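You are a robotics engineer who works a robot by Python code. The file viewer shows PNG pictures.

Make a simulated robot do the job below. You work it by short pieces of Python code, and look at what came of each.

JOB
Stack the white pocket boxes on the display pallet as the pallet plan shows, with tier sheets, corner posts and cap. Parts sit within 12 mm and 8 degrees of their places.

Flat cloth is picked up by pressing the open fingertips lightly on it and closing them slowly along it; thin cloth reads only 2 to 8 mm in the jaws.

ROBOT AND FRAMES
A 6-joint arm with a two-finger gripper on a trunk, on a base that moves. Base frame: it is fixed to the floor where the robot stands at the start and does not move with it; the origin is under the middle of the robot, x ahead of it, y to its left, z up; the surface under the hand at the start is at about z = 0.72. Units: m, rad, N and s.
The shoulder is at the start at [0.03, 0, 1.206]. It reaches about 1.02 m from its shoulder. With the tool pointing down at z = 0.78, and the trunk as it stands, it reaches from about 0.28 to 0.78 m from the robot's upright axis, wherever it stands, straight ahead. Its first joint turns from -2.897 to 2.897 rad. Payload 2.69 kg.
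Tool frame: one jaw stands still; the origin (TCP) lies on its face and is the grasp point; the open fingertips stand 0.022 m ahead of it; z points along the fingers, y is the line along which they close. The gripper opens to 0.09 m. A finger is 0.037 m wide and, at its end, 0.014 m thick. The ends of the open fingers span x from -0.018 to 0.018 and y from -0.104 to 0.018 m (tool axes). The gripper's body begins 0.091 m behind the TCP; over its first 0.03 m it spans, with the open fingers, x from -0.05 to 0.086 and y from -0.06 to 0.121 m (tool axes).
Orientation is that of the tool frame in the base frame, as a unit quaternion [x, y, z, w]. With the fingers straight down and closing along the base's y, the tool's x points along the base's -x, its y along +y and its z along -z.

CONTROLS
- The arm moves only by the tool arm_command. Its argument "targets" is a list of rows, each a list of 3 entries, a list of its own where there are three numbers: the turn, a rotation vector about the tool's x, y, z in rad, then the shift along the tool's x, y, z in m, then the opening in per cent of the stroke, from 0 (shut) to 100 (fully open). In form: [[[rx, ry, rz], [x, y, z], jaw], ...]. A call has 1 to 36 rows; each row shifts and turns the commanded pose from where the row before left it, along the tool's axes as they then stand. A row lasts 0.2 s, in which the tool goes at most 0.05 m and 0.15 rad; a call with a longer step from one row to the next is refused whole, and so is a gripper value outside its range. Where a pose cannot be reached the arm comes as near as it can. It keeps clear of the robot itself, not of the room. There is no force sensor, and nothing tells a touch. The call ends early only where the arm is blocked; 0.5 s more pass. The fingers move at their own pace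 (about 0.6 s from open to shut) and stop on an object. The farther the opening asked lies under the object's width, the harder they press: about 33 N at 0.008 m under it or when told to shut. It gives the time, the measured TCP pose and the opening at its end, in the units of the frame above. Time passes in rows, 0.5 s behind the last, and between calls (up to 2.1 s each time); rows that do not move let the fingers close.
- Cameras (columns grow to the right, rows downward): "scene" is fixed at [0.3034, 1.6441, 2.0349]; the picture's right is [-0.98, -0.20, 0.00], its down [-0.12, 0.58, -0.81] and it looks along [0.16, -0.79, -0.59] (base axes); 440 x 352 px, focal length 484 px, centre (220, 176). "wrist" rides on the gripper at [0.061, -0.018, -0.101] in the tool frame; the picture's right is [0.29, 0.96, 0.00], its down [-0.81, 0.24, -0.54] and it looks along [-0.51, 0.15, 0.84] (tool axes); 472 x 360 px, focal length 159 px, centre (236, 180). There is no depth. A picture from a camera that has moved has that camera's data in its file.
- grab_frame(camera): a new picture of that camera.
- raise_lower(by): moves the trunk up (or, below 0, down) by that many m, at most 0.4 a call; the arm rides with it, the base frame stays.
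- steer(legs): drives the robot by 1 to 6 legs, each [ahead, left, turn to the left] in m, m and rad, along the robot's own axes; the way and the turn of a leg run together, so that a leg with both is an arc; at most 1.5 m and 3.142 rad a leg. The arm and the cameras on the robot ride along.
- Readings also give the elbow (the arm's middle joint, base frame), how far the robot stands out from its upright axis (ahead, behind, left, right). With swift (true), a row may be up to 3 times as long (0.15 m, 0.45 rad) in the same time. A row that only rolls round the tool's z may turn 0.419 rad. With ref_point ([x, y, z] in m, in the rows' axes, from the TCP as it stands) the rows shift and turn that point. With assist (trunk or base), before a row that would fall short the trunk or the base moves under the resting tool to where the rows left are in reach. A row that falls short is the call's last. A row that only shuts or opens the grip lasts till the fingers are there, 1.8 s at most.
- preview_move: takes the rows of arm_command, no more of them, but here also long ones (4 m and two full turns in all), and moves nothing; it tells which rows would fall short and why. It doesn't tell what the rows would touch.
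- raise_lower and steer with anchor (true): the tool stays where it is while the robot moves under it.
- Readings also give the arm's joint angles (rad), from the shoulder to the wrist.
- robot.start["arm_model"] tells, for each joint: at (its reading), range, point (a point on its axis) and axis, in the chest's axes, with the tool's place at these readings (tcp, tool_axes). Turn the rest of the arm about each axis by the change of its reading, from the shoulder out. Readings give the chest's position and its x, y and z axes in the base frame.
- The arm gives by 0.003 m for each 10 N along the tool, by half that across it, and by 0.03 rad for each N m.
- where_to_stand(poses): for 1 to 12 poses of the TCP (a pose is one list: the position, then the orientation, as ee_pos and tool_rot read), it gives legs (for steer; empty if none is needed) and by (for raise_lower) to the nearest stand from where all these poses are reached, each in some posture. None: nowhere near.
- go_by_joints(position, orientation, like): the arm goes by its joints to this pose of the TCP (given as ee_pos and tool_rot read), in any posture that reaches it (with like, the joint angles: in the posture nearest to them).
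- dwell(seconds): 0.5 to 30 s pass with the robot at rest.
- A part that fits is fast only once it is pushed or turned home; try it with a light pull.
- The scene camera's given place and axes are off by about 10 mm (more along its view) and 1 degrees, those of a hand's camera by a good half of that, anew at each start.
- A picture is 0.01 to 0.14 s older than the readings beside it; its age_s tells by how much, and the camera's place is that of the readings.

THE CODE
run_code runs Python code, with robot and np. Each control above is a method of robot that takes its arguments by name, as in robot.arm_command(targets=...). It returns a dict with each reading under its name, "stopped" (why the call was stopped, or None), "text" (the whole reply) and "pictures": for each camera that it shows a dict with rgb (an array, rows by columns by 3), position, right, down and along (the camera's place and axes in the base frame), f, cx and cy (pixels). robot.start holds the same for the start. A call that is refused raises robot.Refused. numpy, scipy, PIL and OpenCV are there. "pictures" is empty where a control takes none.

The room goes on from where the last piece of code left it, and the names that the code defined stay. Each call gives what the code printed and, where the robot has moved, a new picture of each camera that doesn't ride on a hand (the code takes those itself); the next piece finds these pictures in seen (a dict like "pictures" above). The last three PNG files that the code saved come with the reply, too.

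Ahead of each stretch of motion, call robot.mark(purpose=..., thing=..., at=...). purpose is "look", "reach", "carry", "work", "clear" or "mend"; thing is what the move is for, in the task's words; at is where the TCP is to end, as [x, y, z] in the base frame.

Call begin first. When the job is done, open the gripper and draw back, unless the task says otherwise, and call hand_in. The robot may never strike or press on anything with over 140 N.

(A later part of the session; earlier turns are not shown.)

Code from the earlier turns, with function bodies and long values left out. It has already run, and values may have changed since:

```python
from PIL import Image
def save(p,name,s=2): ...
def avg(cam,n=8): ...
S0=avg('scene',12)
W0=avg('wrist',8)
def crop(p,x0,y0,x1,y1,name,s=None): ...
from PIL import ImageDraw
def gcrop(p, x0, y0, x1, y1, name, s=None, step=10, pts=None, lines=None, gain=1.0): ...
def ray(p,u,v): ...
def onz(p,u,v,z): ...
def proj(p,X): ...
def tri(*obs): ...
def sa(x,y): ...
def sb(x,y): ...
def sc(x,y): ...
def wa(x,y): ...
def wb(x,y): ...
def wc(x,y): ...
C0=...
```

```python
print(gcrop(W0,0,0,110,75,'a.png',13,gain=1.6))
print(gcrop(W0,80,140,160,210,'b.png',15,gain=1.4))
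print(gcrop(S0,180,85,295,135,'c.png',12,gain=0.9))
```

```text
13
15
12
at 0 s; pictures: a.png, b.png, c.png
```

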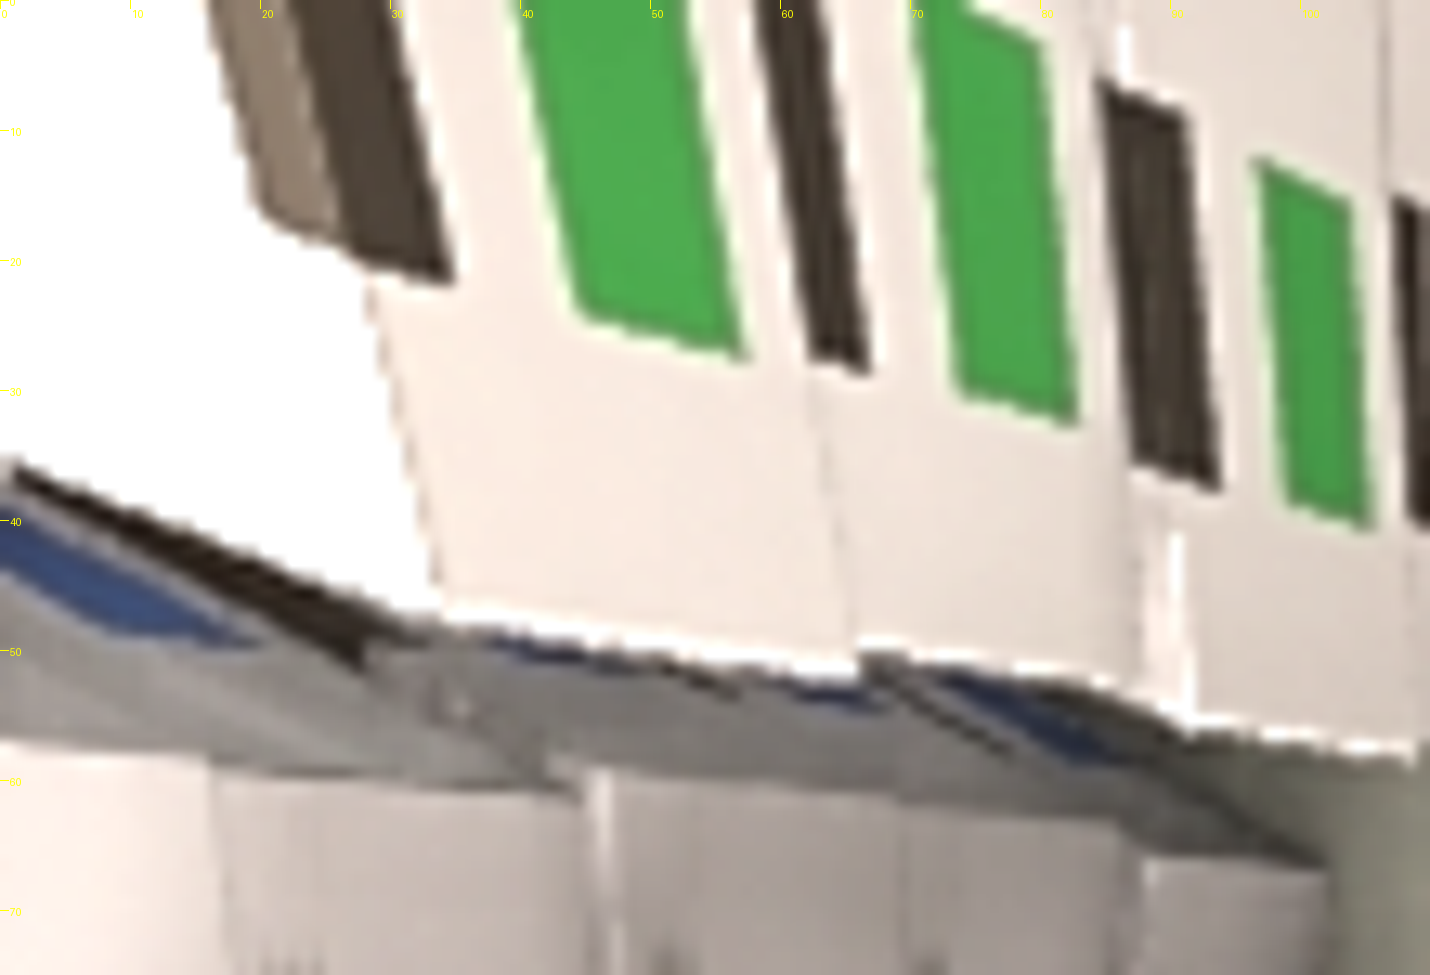

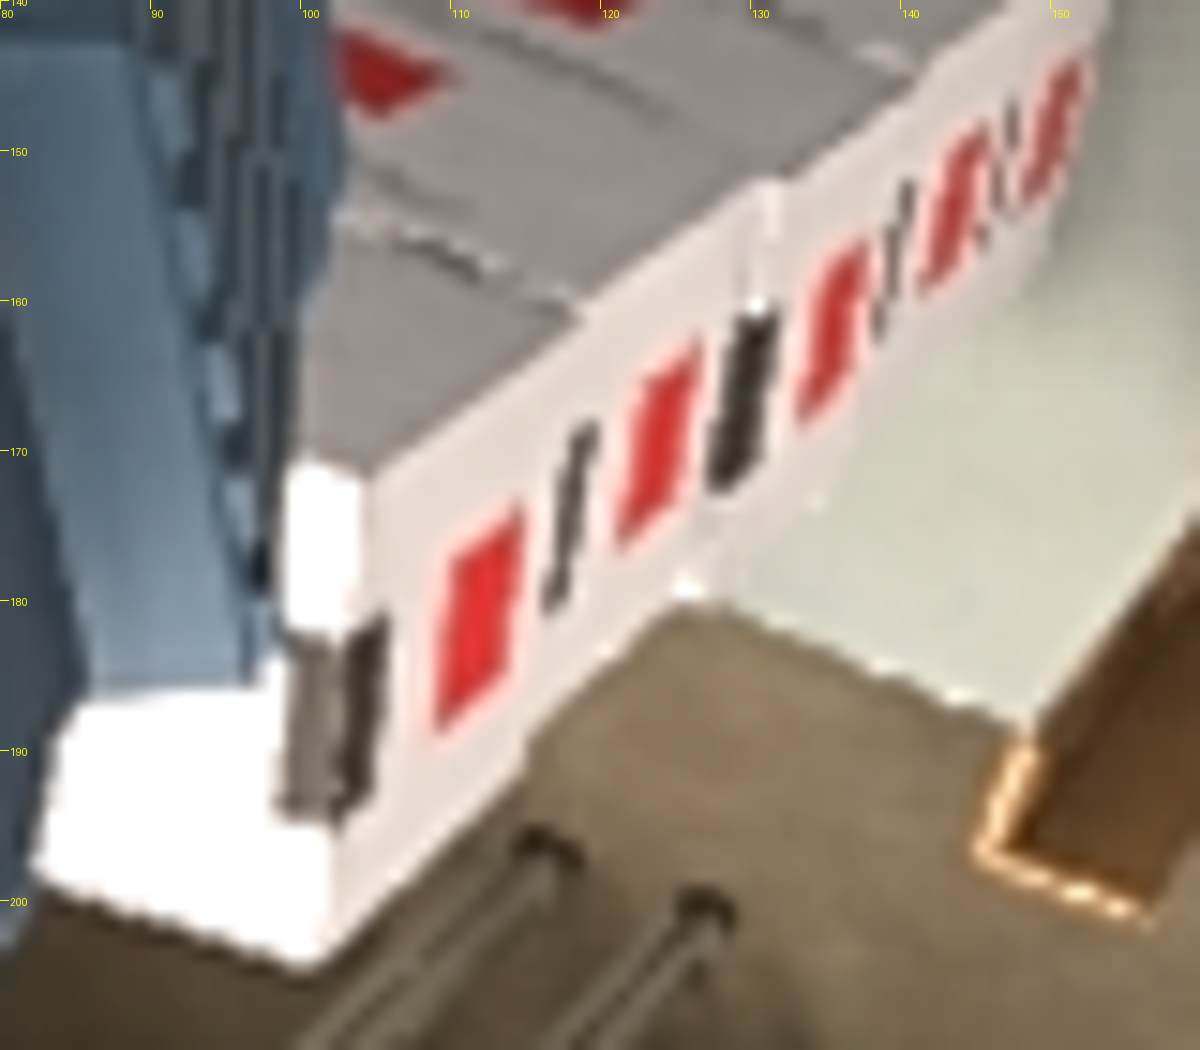

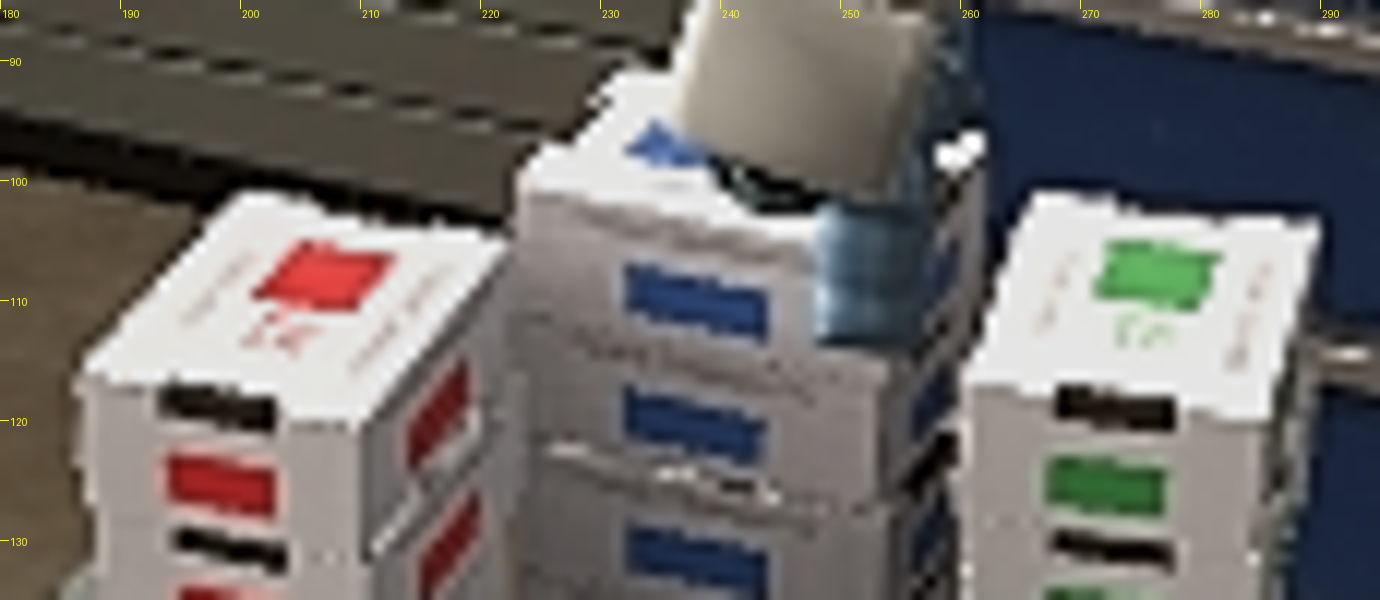

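```python
print(gcrop(W0,0,80,330,360,'a.png',4,step=20,gain=2.2))
print(gcrop(S0,225,20,290,120,'b.png',13,gain=1.3))
r=robot.grab_frame(camera='wrist'); print(r['text'])
import os; print(os.listdir('.'))
```

```text
4
13
taken
['now.json', '.link', '.new', 'a.png', '.mark', 'c.png', 's.png', 'w.png', '.shown', 'printed.txt', 'pics', 'b.png']
at 0 s; pictures: a.png, b.png
```

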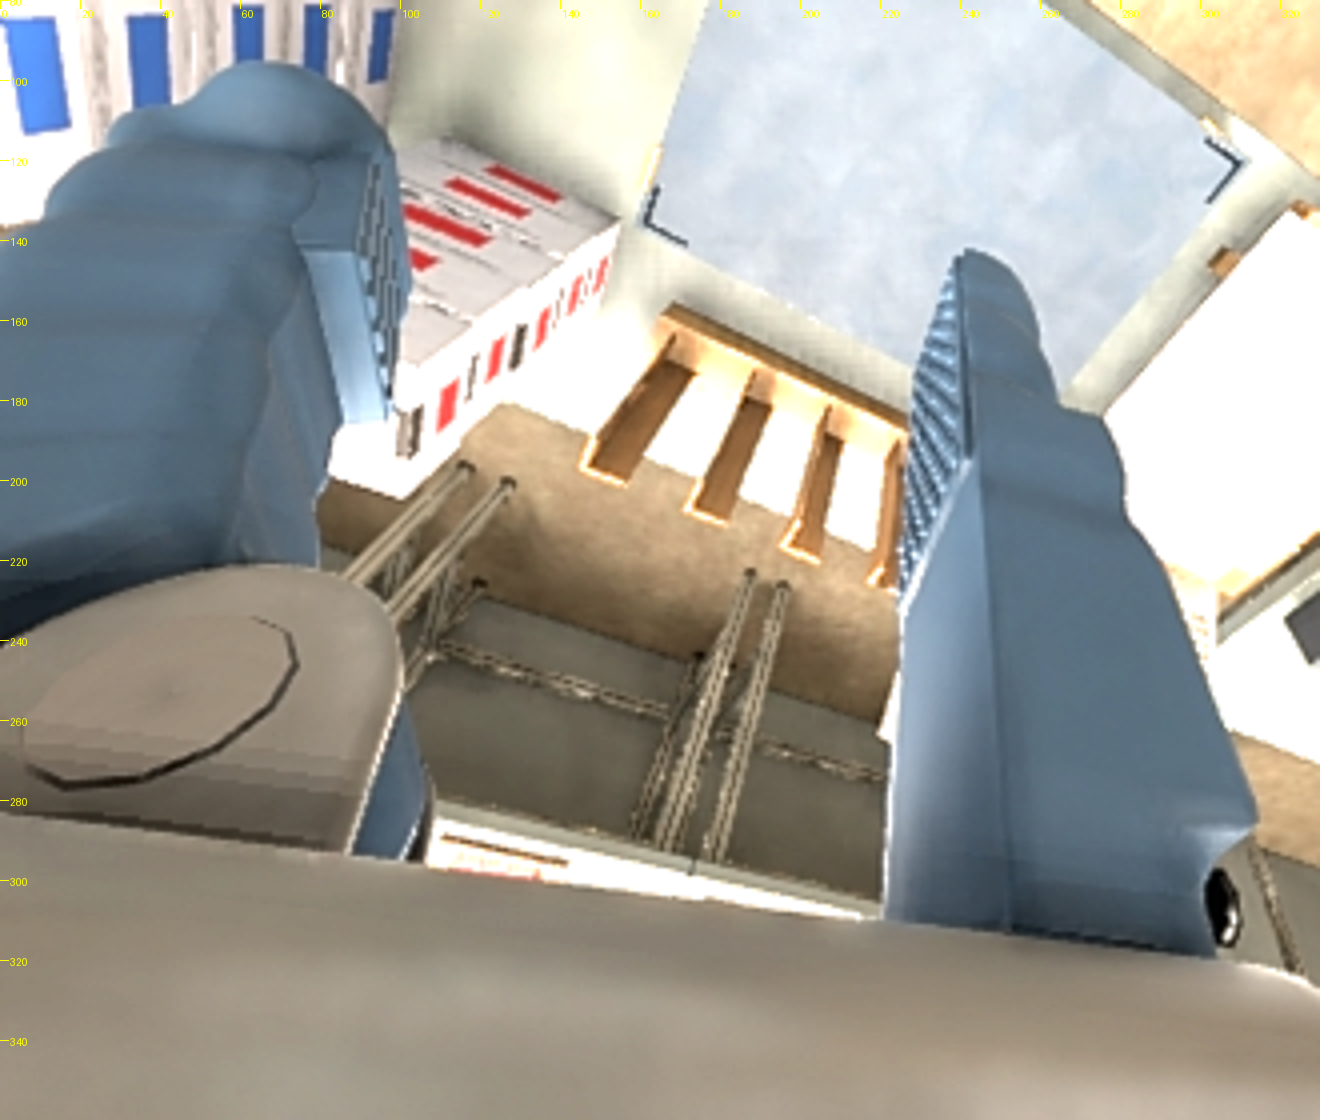

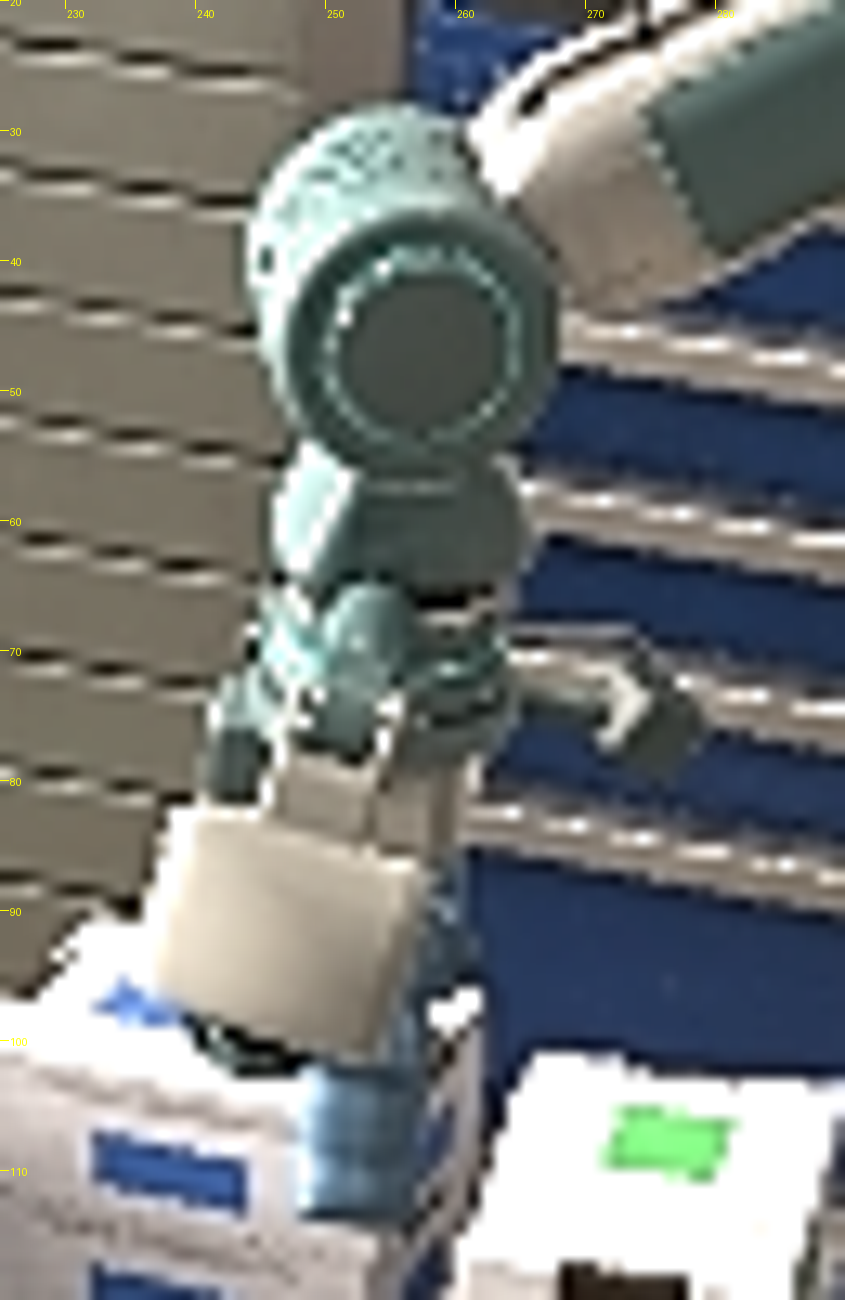

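```python
from scipy.spatial.transform import Rotation as Rot
from scipy.optimize import least_squares
AM=robot.start['arm_model']
JI=[0,1,3,4,5,6]
Q0=np.array(AM['at']); AX=np.array(AM['axis']); PT=np.array(AM['point']); RNG=np.array(AM['range'])
TCP0=np.array(AM['tcp']); TR0=np.array(AM['tool_axes']).T
def rotm(a,t):
    a=a/np.linalg.norm(a); K=np.array([[0,-a[2],a[1]],[a[2],0,-a[0]],[-a[1],a[0],0]]); return np.eye(3)+np.sin(t)*K+(1-np.cos(t))*K@K
def fk(q):
    R=np.eye(3);t=np.zeros(3);pts=[];axs=[]
    for j in JI:
        pts.append(R@PT[j]+t);axs.append(R@AX[j])
        Rj=rotm(AX[j],q[j]-Q0[j]); tj=PT[j]-Rj@PT[j]
        t=R@tj+t; R=R@Rj
    return R@TCP0+t,R@TR0,np.array(pts),np.array(axs)
print(fk(np.zeros(7)))
def state(r):
    return dict(p=np.array(r['ee_pos']),R=Rot.from_quat(r['tool_rot']).as_matrix(),w=r['width'],q=np.array(r['joint angles']),base=np.array(r['robot x, y, heading']),cp=np.array(r['chest position']),cR=np.array(r['chest axes']).T,t=r['time'],trunk=r['trunk travel left (down, up)'])
ST=state(robot.start)
# nominal hand-eye
Rc=np.array([W0['right'],W0['down'],W0['along']]).T
HE_R=ST['R'].T@Rc; HE_t=ST['R'].T@(W0['position']-ST['p']); print(HE_R,HE_t)
def cam_adj(p,x):
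    q=dict(p); Rc=np.array([p['right'],p['down'],p['along']]).T
    q['position']=np.array(p['position'])+Rc@x[:3]; R2=Rc@Rot.from_rotvec(x[3:6]).as_matrix()
    q['right'],q['down'],q['along']=R2.T; return q
keys=[k for k in C0 if k not in('sh1_NL',)]
X0=np.array([tri((S0,*C0[k][0]),(W0,*C0[k][1]))[0] for k in keys])
def res(x):
    s=cam_adj(S0,x[:6]);w=cam_adj(W0,x[6:12]);X=x[12:].reshape(-1,3);D=dict(zip(keys,X));r=[]
    for k in keys:
        r+=list((proj(s,D[k])-C0[k][0])/.5);r+=list((proj(w,D[k])-C0[k][1])/.6)
    r+=list(x[:3]/[.007,.007,.015])+list(x[3:6]/.012)+list(x[6:9]/.004)+list(x[9:12]/.007)
    for g in (['slotNR','slotNL','slotFR'],['sh1_NR','sh2_NR','sh2_NL','sh2_FL','cap_FL','cap_NL'],['red_topNL','red_topFL','grn_topFL'],['grn_botFL','grn_botNL','blu_botNL','red_botNL']):
        z=np.array([D[k][2] for k in g]); r+=list((z-z.mean())/.002)
    r.append((D['grn_botFL'][2]-.72)/.01)
    r.append((D['slotNL']-D['slotNR'])@(D['slotFR']-D['slotNR'])/.0005)
    return np.array(r)
o=least_squares(res,np.r_[np.zeros(12),X0.ravel()],loss='soft_l1'); print(o.cost,o.x[:12])
D=dict(zip(keys,o.x[12:].reshape(-1,3)))
dv=D['slotNL']-D['slotNR']; TH=np.arctan2(dv[1],dv[0])-np.pi/2; print(np.degrees(TH))
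RT=Rot.from_euler('z',TH).as_matrix()
for i,k in enumerate(keys): print(k,D[k],RT.T@D[k],np.round(o.fun[4*i:4*i+4],1))
XS=o.x[:6].copy();XW=o.x[6:12].copy()
```

```text
(array([ 0.0251, -0.0009,  1.0187]), array([[ 1.    ,  0.0002, -0.0023],
       [-0.0002,  1.    , -0.0004],
       [ 0.0023,  0.0004,  1.    ]]), array([[ 0.0277, -0.0004, -0.1724],
       [ 0.0274, -0.0005,  0.0007],
       [ 0.066 , -0.0006,  0.4064],
       [ 0.0263, -0.0007,  0.5261],
       [ 0.0256, -0.0008,  0.7807],
       [ 0.0255, -0.0009,  0.8507]]), array([[ 0.0022,  0.0004, -1.    ],
       [ 0.0001,  1.    ,  0.0004],
       [ 0.0001,  1.    ,  0.0004],
       [-0.0023, -0.0004,  1.    ],
       [ 0.0002,  1.    ,  0.0004],
       [-0.0023, -0.0004,  1.    ]]))
[[ 0.2893 -0.8071 -0.5146]
 [ 0.9573  0.2445  0.1546]
 [ 0.0011 -0.5374  0.8433]] [ 0.0624 -0.0186 -0.1003]
13.095237090457902 [ 0.0002 -0.0011  0.0035 -0.0003  0.0162  0.0147  0.0004  0.0004 -0.0005
 -0.0181  0.002  -0.0048]
-13.783219703736247
slotNR [ 0.3557 -0.0358  0.7977] [0.354  0.05   0.7977] [-0.5 -0.1 -0.  -0.5]
slotNL [0.4473 0.3376 0.7984] [0.354  0.4344 0.7984] [-0.1  0.1 -0.2  0.1]
slotFR [ 0.632  -0.104   0.7983] [0.6386 0.0496 0.7983] [-0.1 -0.2  0.5 -0. ]
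sh1_NR [0.4725 0.412  0.773 ] [0.3608 0.5127 0.773 ] [ 0.4  0.7 -0.6  0.2]
sh2_NR [0.4468 0.4542 0.7715] [0.3258 0.5476 0.7715] [ 0.6  0.3 -0.4  0.5]
sh2_NL [0.5119 0.7196 0.7715] [0.3257 0.8208 0.7715] [ 0.2  0.2 -0.3  0.1]
sh2_FL [0.8809 0.6194 0.7648] [0.708  0.8114 0.7648] [ 0.1 -0.9  2.1  1.2]
cap_FL [0.9257 0.6313 0.7716] [0.7486 0.8337 0.7716] [ 0.   0.3 -0.4 -0.1]
cap_NL [0.5344 0.7269 0.7699] [0.3459 0.8333 0.7699] [-0.7 -0.4  0.7 -0.8]
red_topNL [ 0.6684 -0.1539  1.0009] [0.6858 0.0098 1.0009] [ 0.3  0.2 -0.1  0.3]
red_topFL [ 0.7773 -0.1746  1.0014] [0.7965 0.0157 1.0014] [-0.2 -0.1  0.1 -0.2]
grn_topFL [ 0.458  -0.2251  1.0012] [ 0.4985 -0.1095  1.0012] [-0.3 -0.1  0.  -0.1]
grn_botFL [ 0.4617 -0.2315  0.7146] [ 0.5036 -0.1148  0.7146] [ 0.1 -0.1  0.   0. ]
grn_botNL [ 0.3522 -0.2217  0.7143] [ 0.3949 -0.1315  0.7143] [ 0.6 -0.4  0.1  0.3]
blu_botNL [ 0.5019 -0.3202  0.7149] [ 0.5638 -0.1914  0.7149] [-1.3  0.2  0.  -0.6]
red_botNL [ 0.6748 -0.1582  0.7145] [0.693  0.0072 0.7145] [ 0.7  0.3 -0.2  0.7]
post1 [ 0.7915 -0.0953  0.9277] [0.7914 0.096  0.9277] [ 0.1  0.1 -0.   0.1]
lab1 [0.8048 0.7609 0.852 ] [0.6004 0.9307 0.852 ] [-0.1 -0.1  0.1 -0.2]
lab2 [0.8242 0.8356 0.8529] [0.6013 1.0079 0.8529] [-0.1 -0.1  0.1 -0.3]
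at 0 s; pictures: none, as the robot has not moved
```

```python
S0c=cam_adj(S0,XS); W0c=cam_adj(W0,XW)
def T2B(p): return RT@np.asarray(p,float)
def B2T(p): return RT.T@np.asarray(p,float)
print('leg',B2T(onz(S0c,274,260,0)),'table edge',B2T(onz(S0c,290,187,.717)),B2T(onz(S0c,245,270,.717)),'corner',B2T(onz(S0c,307,155,.717)),'far',B2T(onz(S0c,187,133,.717)),B2T(onz(S0c,135,185,.717)))
def ori(yaw,pitch,roll=0):
    # table frame: yaw of tool z from +u (deg, + left), pitch down (deg); roll 0 = fixed jaw on top
    R0=np.array([[0,0,1],[1,0,0],[0,1,0]],float)
    return RT@Rot.from_euler('ZYX',[yaw,pitch,roll],degrees=True).as_matrix()@R0
def ik(p,R,q0,cp,cR,it=60):
    p=cR.T@(p-cp);R=cR.T@R;q=np.array(q0,float)
    for i in range(it):
        t,Rr,pts,axs=fk(q)
        e=np.r_[p-t,Rot.from_matrix(R@Rr.T).as_rotvec()*.3]
        if np.linalg.norm(e)<2e-5:break
        J=np.vstack([np.cross(axs,t-pts).T,axs.T*.3])
        dq=J.T@np.linalg.solve(J@J.T+1e-5*np.eye(6),e); m=np.abs(dq).max()
        if m>.3:dq*=.3/m
        q[JI]+=dq
    return q,np.linalg.norm(e)
def allik(p,R,cp,cR):
    out=[];d=cR.T@(p-R[:,2]*.238-cp)
    for q5,q6 in[(0,1),(0,-1),(1.5,1.5),(-1.5,1.5),(1.5,-1.5),(-1.5,-1.5)]:
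        q,e=ik(p,R,[-np.arctan2(d[1],d[0]),.6,0,1.8,q5,q6,0],cp,cR)
        q=(q+np.pi)%(2*np.pi)-np.pi
        if e<1e-3 and q[3]>.3 and not any(np.abs(q-o).max()<.05 for o in out): out.append(q)
    return out
def okq(q): return bool(np.all(q>=RNG[:,0]-1e-6)&np.all(q<=RNG[:,1]+1e-6))
def show(name,pT,R,baseT,dz=0):
    cp=T2B([baseT[0],baseT[1],1.206+dz])
    for q in allik(T2B(pT),R,cp,np.eye(3)): print(name,np.round(q,2),okq(q))
for dz in(0,-.1):
  b=(.08,.17);print(dz)
  show('g hook v',(.43,-.29,1.0),ori(-82,90),b,dz)
  show('g hook side',(.43,-.29,1.0),ori(8,55),b,dz)
  show('g grasp',(.46,-.10,1.0),ori(-82,0),b,dz)
  show('place fr',(.41,.21,.88),ori(-90,15),b,dz)
  show('place bl',(.56,.46,.88),ori(-90,20),b,dz)
  show('r hook',(.82,-.07,1.0),ori(-90,50),b,dz)
  show('r grasp',(.66,-.07,1.0),ori(0,0),b,dz)
  show('b hook v',(.64,-.31,1.0),ori(-90,90),b,dz)
  show('b hook side',(.64,-.31,1.0),ori(0,55),b,dz)
```

```text
leg [ 0.421  -0.2631  0.    ] table edge [ 0.3178 -0.0398  0.717 ] [0.3197 0.5072 0.717 ] corner [ 0.3183 -0.3233  0.717 ] far [ 0.9553 -0.2739  0.717 ] [0.9635 0.2269 0.717 ]
0
g hook v [ 1.2   0.7   0.    1.72 -0.    0.72  2.04] True
g hook v [ 1.2   0.7   0.    1.72  3.14 -0.72 -1.1 ] False
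g hook side [ 1.44  0.69  0.    1.89  1.05  0.7  -0.65] True
g hook side [ 1.44  0.69  0.    1.89 -2.09 -0.7   2.49] True
g grasp [ 0.37  1.05  0.    2.32 -1.83  1.63 -1.34] True
g grasp [ 0.37  1.05  0.    2.33  1.31 -1.63  1.8 ] True
place fr [-0.48  1.2   0.    2.02 -0.87  1.26 -1.51] True
place fr [-0.48  1.2   0.    2.02  2.27 -1.26  1.63] True
place bl [-0.6   1.44  0.    0.99 -0.69  1.77 -2.03] True
place bl [-0.6   1.44  0.    0.99  2.45 -1.77  1.11] True
r hook [ 0.37  1.12  0.    1.02 -0.81  1.07 -2.84] True
r hook [ 0.37  1.12  0.    1.02  2.33 -1.07  0.3 ] True
r grasp [ 0.9   1.05  0.    2.12  2.48  1.59 -1.59] True
r grasp [ 0.9   1.05  0.    2.12 -0.66 -1.59  1.55] True
b hook v [ 0.98  1.05  0.    1.   -0.    1.09  2.4 ] True
b hook v [ 0.98  1.05  0.    1.    3.14 -1.09 -0.74] False
b hook side [ 1.13  0.88  0.    1.49  0.95  0.57 -0.09] True
b hook side [ 1.13  0.88  0.    1.49 -2.19 -0.57  3.05] False
-0.1
g hook v [ 1.2   0.55  0.    1.67 -0.    0.92  2.04] True
g hook v [ 1.2   0.55  0.    1.67  3.14 -0.92 -1.1 ] False
g hook side [ 1.44  0.52  0.    1.87  0.87  0.81 -0.41] True
g hook side [ 1.44  0.52  0.    1.87 -2.27 -0.81  2.74] True
g grasp [ 0.37  0.75  0.    2.45 -1.84  1.59 -1.51] True
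g grasp [ 0.37  0.75  0.    2.45  1.31 -1.59  1.63] True
place fr [-0.48  0.94  0.    2.17 -0.85  1.33 -1.6 ] True
place fr [-0.48  0.94  0.    2.17  2.29 -1.33  1.55] True
place bl [-0.6   1.23  0.    1.16 -0.7   1.8  -2.06] True
place bl [-0.6   1.23  0.    1.16  2.44 -1.8   1.08] True
r hook [ 0.37  0.99  0.    1.   -0.76  1.18 -2.96] True
r hook [ 0.37  0.99  0.    1.    2.38 -1.18  0.18] True
r grasp [ 0.9   0.78  0.    2.23  2.47  1.47 -1.5 ] True
r grasp [ 0.9   0.78  0.    2.23 -0.67 -1.47  1.65] True
b hook v [ 0.98  0.95  0.    0.93 -0.    1.27  2.4 ] True
b hook v [ 0.98  0.95  0.    0.93  3.14 -1.27 -0.74] False
b hook side [1.13 0.73 0.   1.46 0.77 0.69 0.14] True
b hook side [ 1.13  0.73  0.    1.46 -2.37 -0.69 -3.01] False
at 0 s; pictures: none, as the robot has not moved
```

```python
print(proj(S0c,W0['position']),proj(S0c,ST['p']),proj(S0c,ST['p']+[0,0,-.022]))
r=robot.preview_move(targets=[[[0,0,1.0],[0.1,0,0],100]]); print(r['text']); print([k for k in r])
r=robot.preview_move(targets=[[[0,0,1.0],[-1.0,0,0],100]]); print(r['text'])
r=robot.preview_move(targets=[[[0,-.15,0],[0,0,0],100]]*12); print(r['text'])
r=robot.where_to_stand(poses=[list(T2B([.43,-.29,1.0]))+list(Rot.from_matrix(ori(8,55)).as_quat())]); print(r['text'])
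```

```text
[271.4174  80.3502] [251.8806 107.243 ] [251.6585 112.6905]
every row is in reach
['stopped', 'text', 'every row is in reach', 'pictures']
would fall short: row 1 (row 1: the arm is stretched; short by 0.694 m and 0.681 rad; no clear posture reaches the last pose from here; with assist the robot looks for a place from which the rows are in reach)
would fall short: row 7, 8, 9, 10, 11, 12 (row 7: joint 3 at its end (1 is at the shoulder); short by 0.001 m and 0.105 rad; the last pose is in reach with the trunk moved by -0.25 m; with assist the robot looks for a place from which the rows are in reach)
legs: []
by: 0.0
at 0 s; pictures: scene
```

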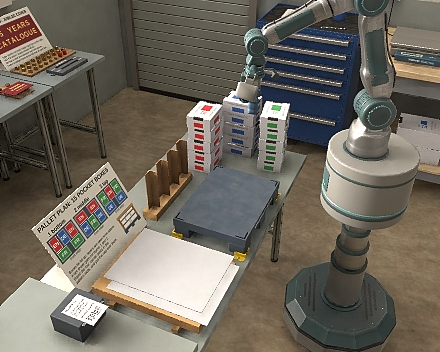

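```python
from scipy.spatial.transform import Slerp
ZT=.717; BH=.057; BL=.155; BW=.11; ZP=.797
# obstacles in table frame: name -> (centre, half sizes, yaw deg)
OB={}
def setbox(n,u,v,zb,yaw): OB[n]=(np.array([u,v,zb+BH/2]),np.array([BL/2,BW/2,BH/2]),yaw)
for k in range(5):
    setbox('g%d'%k,.461,-.198,ZT+k*BH,98); setbox('r%d'%k,.745,-.066,ZT+k*BH,93); setbox('b%d'%k,.642,-.246,ZT+k*BH,0)
OB['table']=(np.array([.64,.3,ZT-.02]),np.array([.321,.625,.02]),0)
OB['table2']=(np.array([.64,1.4,ZT+.02]),np.array([.321,.5,.04]),0)
OB['pallet']=(np.array([.4965,.242,(ZT+ZP)/2]),np.array([.15,.2,(ZP-ZT)/2]),0)
OB['posts']=(np.array([.775,.235,(ZT+.93)/2]),np.array([.03,.15,(.93-ZT)/2]),0)
OB['cap']=(np.array([.545,.675,(ZT+.775)/2]),np.array([.215,.165,(.775-ZT)/2]),0)
OB['sign']=(np.array([.86,.66,.9]),np.array([.08,.22,.19]),0)
PIV=np.array([-.047,-.083])
def handpts(w):
    P=[];lab=[]
    def add(l,x,y,z): P.append((x,y,z));lab.append(l)
    for x in(-.0185,0,.0185):
        for z in np.linspace(-.09,.022,8):
            add('fix',x,0,z);add('fix',x,.016+.018*(.022-z)/.112,z)
        for s in np.linspace(0,1,8):
            y=PIV[0]+s*(-w-.007-PIV[0]);z=PIV[1]+s*(.022-PIV[1]);h=.007+.009*(1-s)
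            add('mov',x,y-h,z);add('mov',x,y+h,z)
    for z in(-.091,-.12,-.15):
        for x in np.linspace(-.05,.03,4):
            for y in np.linspace(-.06,.121,7): add('body',x,y,z)
    for x in(.045,.065,.086):
        for y in(-.038,.002):
            for z in(-.091,-.13): add('cam',x,y,z)
    return np.array(P),np.array(lab)
def sdf(P,ob):
    c,h,yaw=ob; L=(P-c)@Rot.from_euler('z',yaw,degrees=True).as_matrix(); d=np.abs(L)-h
    return np.linalg.norm(np.maximum(d,0),axis=1)+np.minimum(d.max(1),0)
def clear(q,cp,cR,w,skip=()):
    t,R,pts,_=fk(q); t=cp+cR@t;R=cR@R;pts=cp+pts@cR.T
    P,lab=handpts(w);P=P@R.T+t;rad=np.zeros(len(P));lab=list(lab)
    wc_=pts[4]
    ex=[(wc_,.058,'wrist')]+[(wc_+R[:,2]*s,.045,'flange') for s in(.04,.08)]+[(pts[3]+(wc_-pts[3])*s,.048,'fore') for s in np.linspace(0,1,7)]+[(pts[2],.07,'elbow')]
    P=np.vstack([P,[e[0] for e in ex]]);rad=np.r_[rad,[e[1] for e in ex]];lab+=[e[2] for e in ex]
    PTb=P@RT;out=[]
    for n,ob in OB.items():
        if n in skip: continue
        d=sdf(PTb,ob)-rad;i=d.argmin();out.append((round(float(d[i]),3),n,lab[i]))
    # own trunk drum
    L=P-cp;dr=np.hypot(L[:,0],L[:,1])-.19;dz=np.abs(L[:,2]+.27)-.12
    d=np.hypot(np.maximum(dr,0),np.maximum(dz,0))+np.minimum(np.maximum(dr,dz),0)-rad;i=d.argmin();out.append((round(float(d[i]),3),'self',lab[i]))
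    return sorted(out)
def upd(r):
    global ST
    ST=state(r); 
    if r['stopped']: print('STOPPED',r['stopped'])
    return r
def tell(): 
    z=RT.T@ST['R'][:,2]
    print('t',ST['t'],'T',B2T(ST['p']),'yaw %.1f pitch %.1f roll %.1f'%tuple(Rot.from_matrix(RT.T@ST['R']@np.array([[0,0,1],[1,0,0],[0,1,0.]]).T).as_euler('ZYX',degrees=True)),'w',ST['w'],'q',np.round(ST['q'],2),'base',B2T([*ST['base'][:2],0])[:2],ST['base'][2],'cz',ST['cp'][2])
def jcheck(q0,q1,cp,cR,w,n=12):
    for s in np.linspace(0,1,n):
        q=q0+(q1-q0)*s;t,R,_,_=fk(q);print(round(s,2),B2T(cp+cR@t),clear(q,cp,cR,w)[:2])
cp=T2B([.08,.17,1.206])
pH=T2B([.475,-.30,1.12]);RH=ori(8,50)
sol=allik(pH,RH,cp,np.eye(3));print(sol)
q1=[q for q in sol if q[5]<0][0]
jcheck(ST['q'],q1,cp,np.eye(3),.09)
print(cp)
```

```text
[array([ 1.3996,  0.5469,  0.    ,  1.7875,  0.9572,  0.856 , -0.4007]), array([ 1.3998,  0.5467,  0.    ,  1.7875, -2.1847, -0.8562,  2.7411])]
0.0 [0.5009 0.3766 1.2198] [(0.287, 'self', np.str_('mov')), (0.289, 'sign', np.str_('fix'))]
0.09 [0.584  0.297  1.2139] [(0.24, 'sign', np.str_('fix')), (0.286, 'r4', np.str_('mov'))]
0.18 [0.6503 0.2104 1.2169] [(0.233, 'r4', np.str_('mov')), (0.256, 'sign', np.str_('body'))]
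0.27 [0.6985 0.1226 1.2247] [(0.202, 'r4', np.str_('mov')), (0.258, 'r3', np.str_('mov'))]
0.36 [0.7287 0.0384 1.233 ] [(0.196, 'r4', np.str_('mov')), (0.242, 'b4', np.str_('mov'))]
0.45 [ 0.7415 -0.0393  1.2375] [(0.188, 'r4', np.str_('mov')), (0.202, 'b4', np.str_('mov'))]
0.55 [ 0.7377 -0.1087  1.2352] [(0.175, 'b4', np.str_('mov')), (0.178, 'r4', np.str_('mov'))]
0.64 [ 0.7174 -0.1689  1.2245] [(0.152, 'b4', np.str_('mov')), (0.177, 'r4', np.str_('mov'))]
0.73 [ 0.6806 -0.2192  1.2052] [(0.124, 'b4', np.str_('mov')), (0.162, 'g4', np.str_('mov'))]
0.82 [ 0.6273 -0.2587  1.1792] [(0.091, 'b4', np.str_('mov')), (0.106, 'g4', np.str_('mov'))]
0.91 [ 0.5583 -0.2861  1.1495] [(0.066, 'g4', np.str_('mov')), (0.088, 'b4', np.str_('mov'))]
1.0 [ 0.475 -0.3    1.12 ] [(0.037, 'g4', np.str_('mov')), (0.092, 'g3', np.str_('mov'))]
[0.1182 0.146  1.206 ]
at 0 s; pictures: none, as the robot has not moved
```

```python
PICS={}
def snap(name,n=3):
    p=avg('wrist',n); p['st']=dict(ST); PICS[name]=p; return p
W0['st']=dict(ST); PICS['w0']=W0
def drive(uT,vT,turn=0,anchor=False):
    b=ST['base'];d=T2B([uT,vT,0])[:2]-b[:2];c,s=np.cos(b[2]),np.sin(b[2])
    kw=dict(anchor=True) if anchor else {}
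    return upd(robot.steer(legs=[[float(c*d[0]+s*d[1]),float(-s*d[0]+c*d[1]),float(turn)]],**kw))
def gj(pT,R,branch=-1,like=None,check=True):
    p=T2B(pT)
    if like is None:
        sol=[q for q in allik(p,R,ST['cp'],ST['cR']) if q[5]*branch>0 and okq(q)]; like=sol[0]
    if check:
        m=min(clear(ST['q']+(like-ST['q'])*s,ST['cp'],ST['cR'],ST['w'])[0] for s in np.linspace(0,1,15)); print('like',np.round(like,2),'min',m)
        assert m[0]>.015
    return upd(robot.go_by_joints(position=p.tolist(),orientation=Rot.from_matrix(R).as_quat().tolist(),like=[float(x) for x in like]))
robot.mark(purpose='reach',thing='top green FR pocket box',at=T2B([.475,-.30,1.0]).tolist())
drive(.08,.17);tell();snap('w1')
gj([.43,-.13,1.14],ori(0,46));tell();snap('w2')
save(PICS['w1'],'a.png',3);save(PICS['w2'],'b.png',3)
PICS['s2']=avg('scene',4);PICS['s2']['st']=dict(ST);save(PICS['s2'],'c.png',3)
```

```text
t 1.9 T [0.5052 0.38   1.2156] yaw -139.7 pitch 89.7 roll 116.6 w 0.0901 q [-0.23  0.14  0.    1.94  0.    1.07  0.23] base [0.0796 0.1661] 0.002 cz 1.2061
like [ 1.34  0.16  0.    2.4  -1.79 -0.69  2.46] min (0.056, 'g4', np.str_('mov'))
t 6.6 T [ 0.4294 -0.131   1.1393] yaw -0.3 pitch 46.2 roll -0.3 w 0.0901 q [ 1.34  0.15  0.    2.4  -1.79 -0.68  2.47] base [0.0795 0.1658] 0.002 cz 1.2055
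at 7 s; pictures: scene, a.png, b.png, c.png
```

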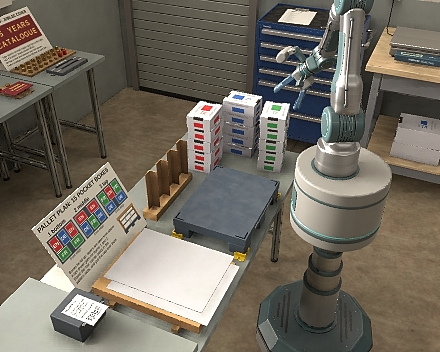

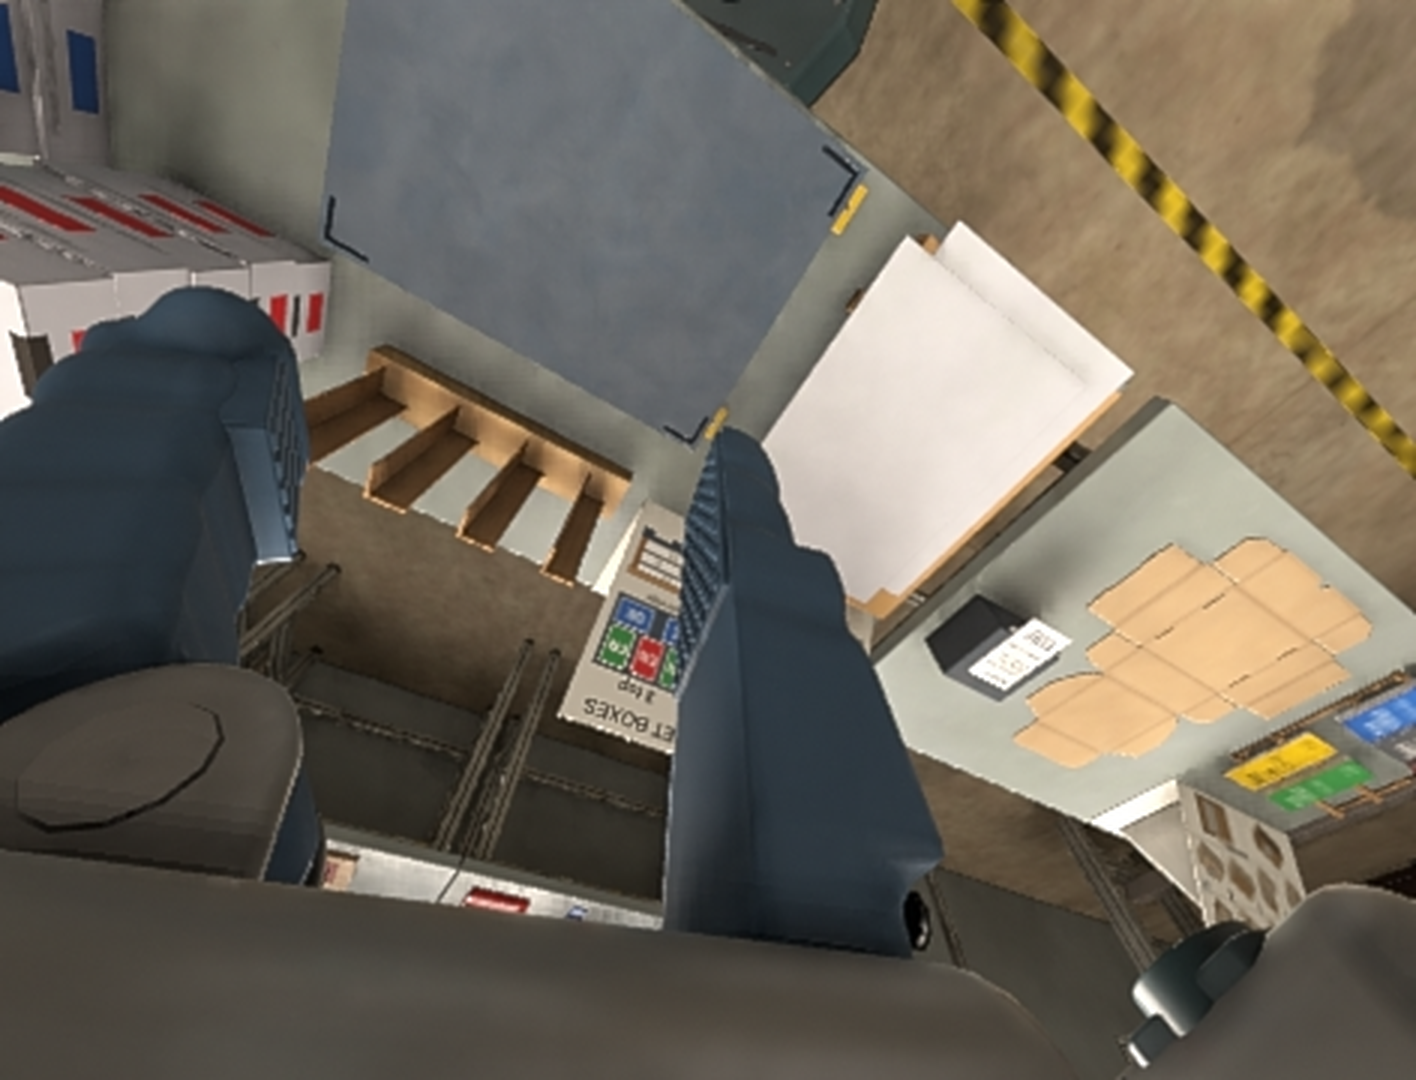

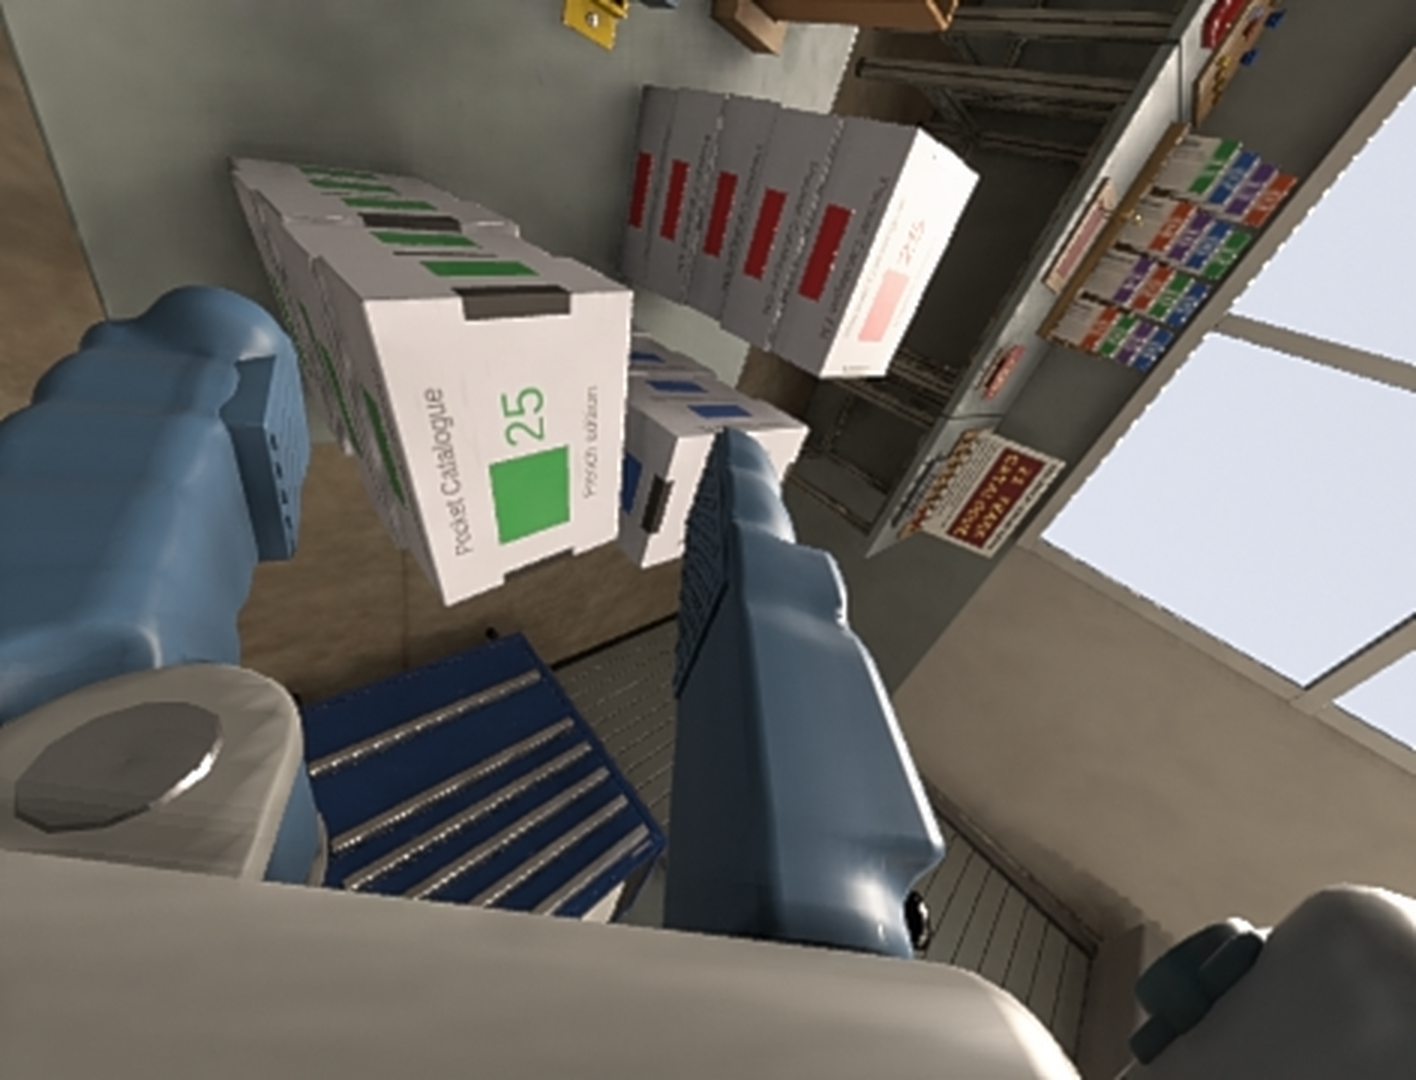

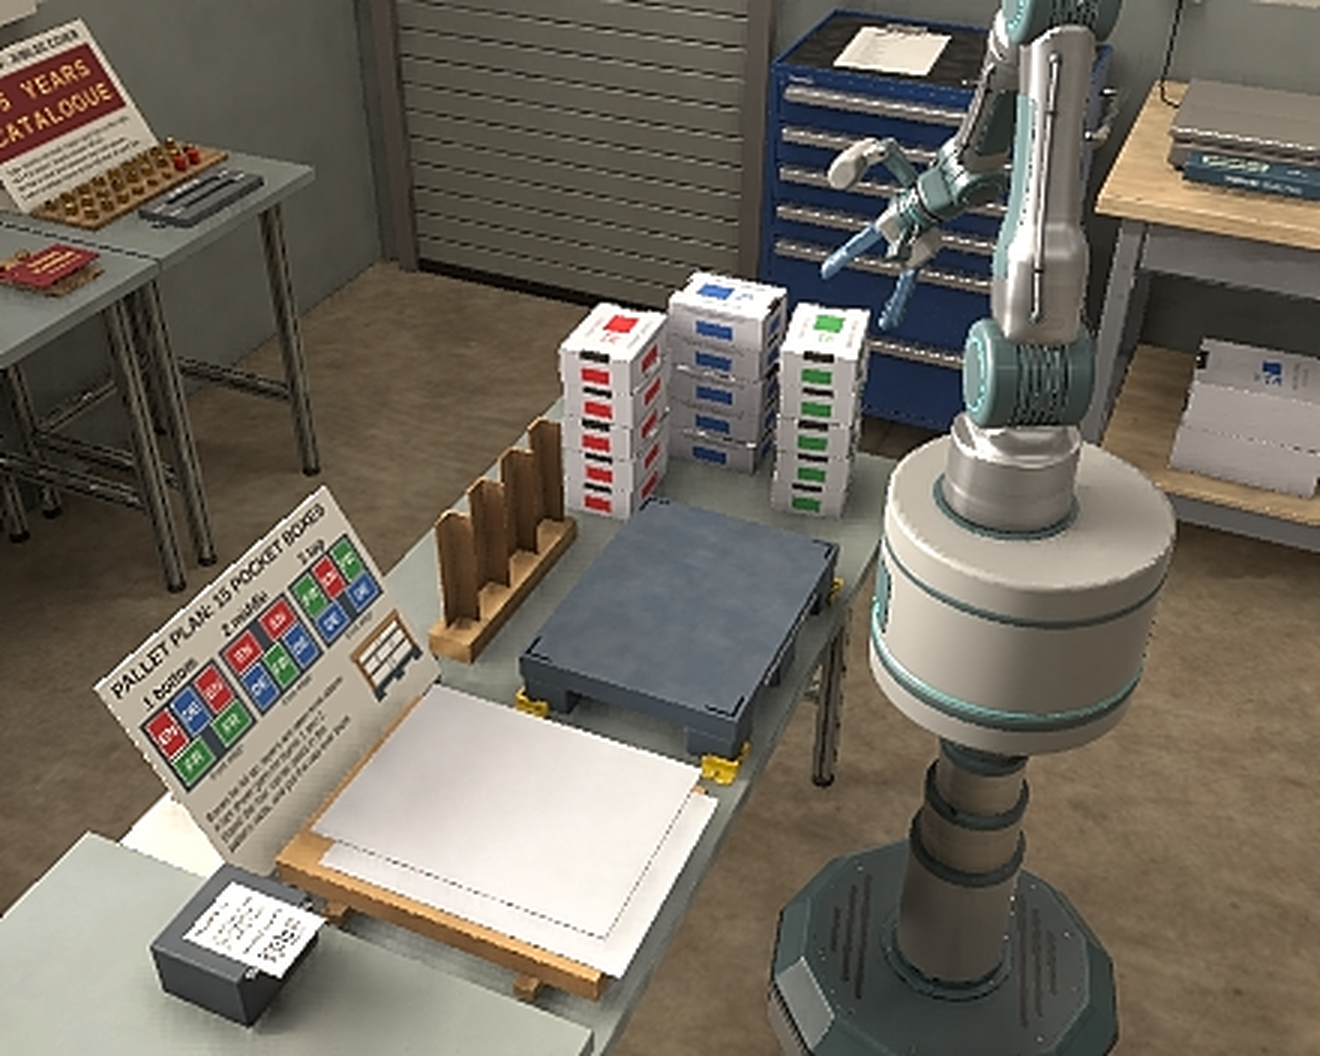

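```python
s2=cam_adj(PICS['s2'],XS)
def tp(st,pts): return np.asarray(pts,float)@st['R'].T+st['p']
L=[]
for y in(-.09,-.06,0,.06,.12): L.append(tuple(proj(s2,tp(ST,[[0,y,.022],[0,y,-.15]]))))
for z in(.022,0,-.05,-.091,-.15): L.append(tuple(proj(s2,tp(ST,[[0,-.11,z],[0,.13,z]]))))
print(gcrop(s2,265,35,345,120,'a.png',15,gain=1.3))
print(gcrop(s2,265,35,345,120,'b.png',15,gain=1.3,lines=L))
print(gcrop(PICS['w2'],60,20,335,210,'c.png',5))
```

```text
15
15
5
at 7 s; pictures: a.png, b.png, c.png
```

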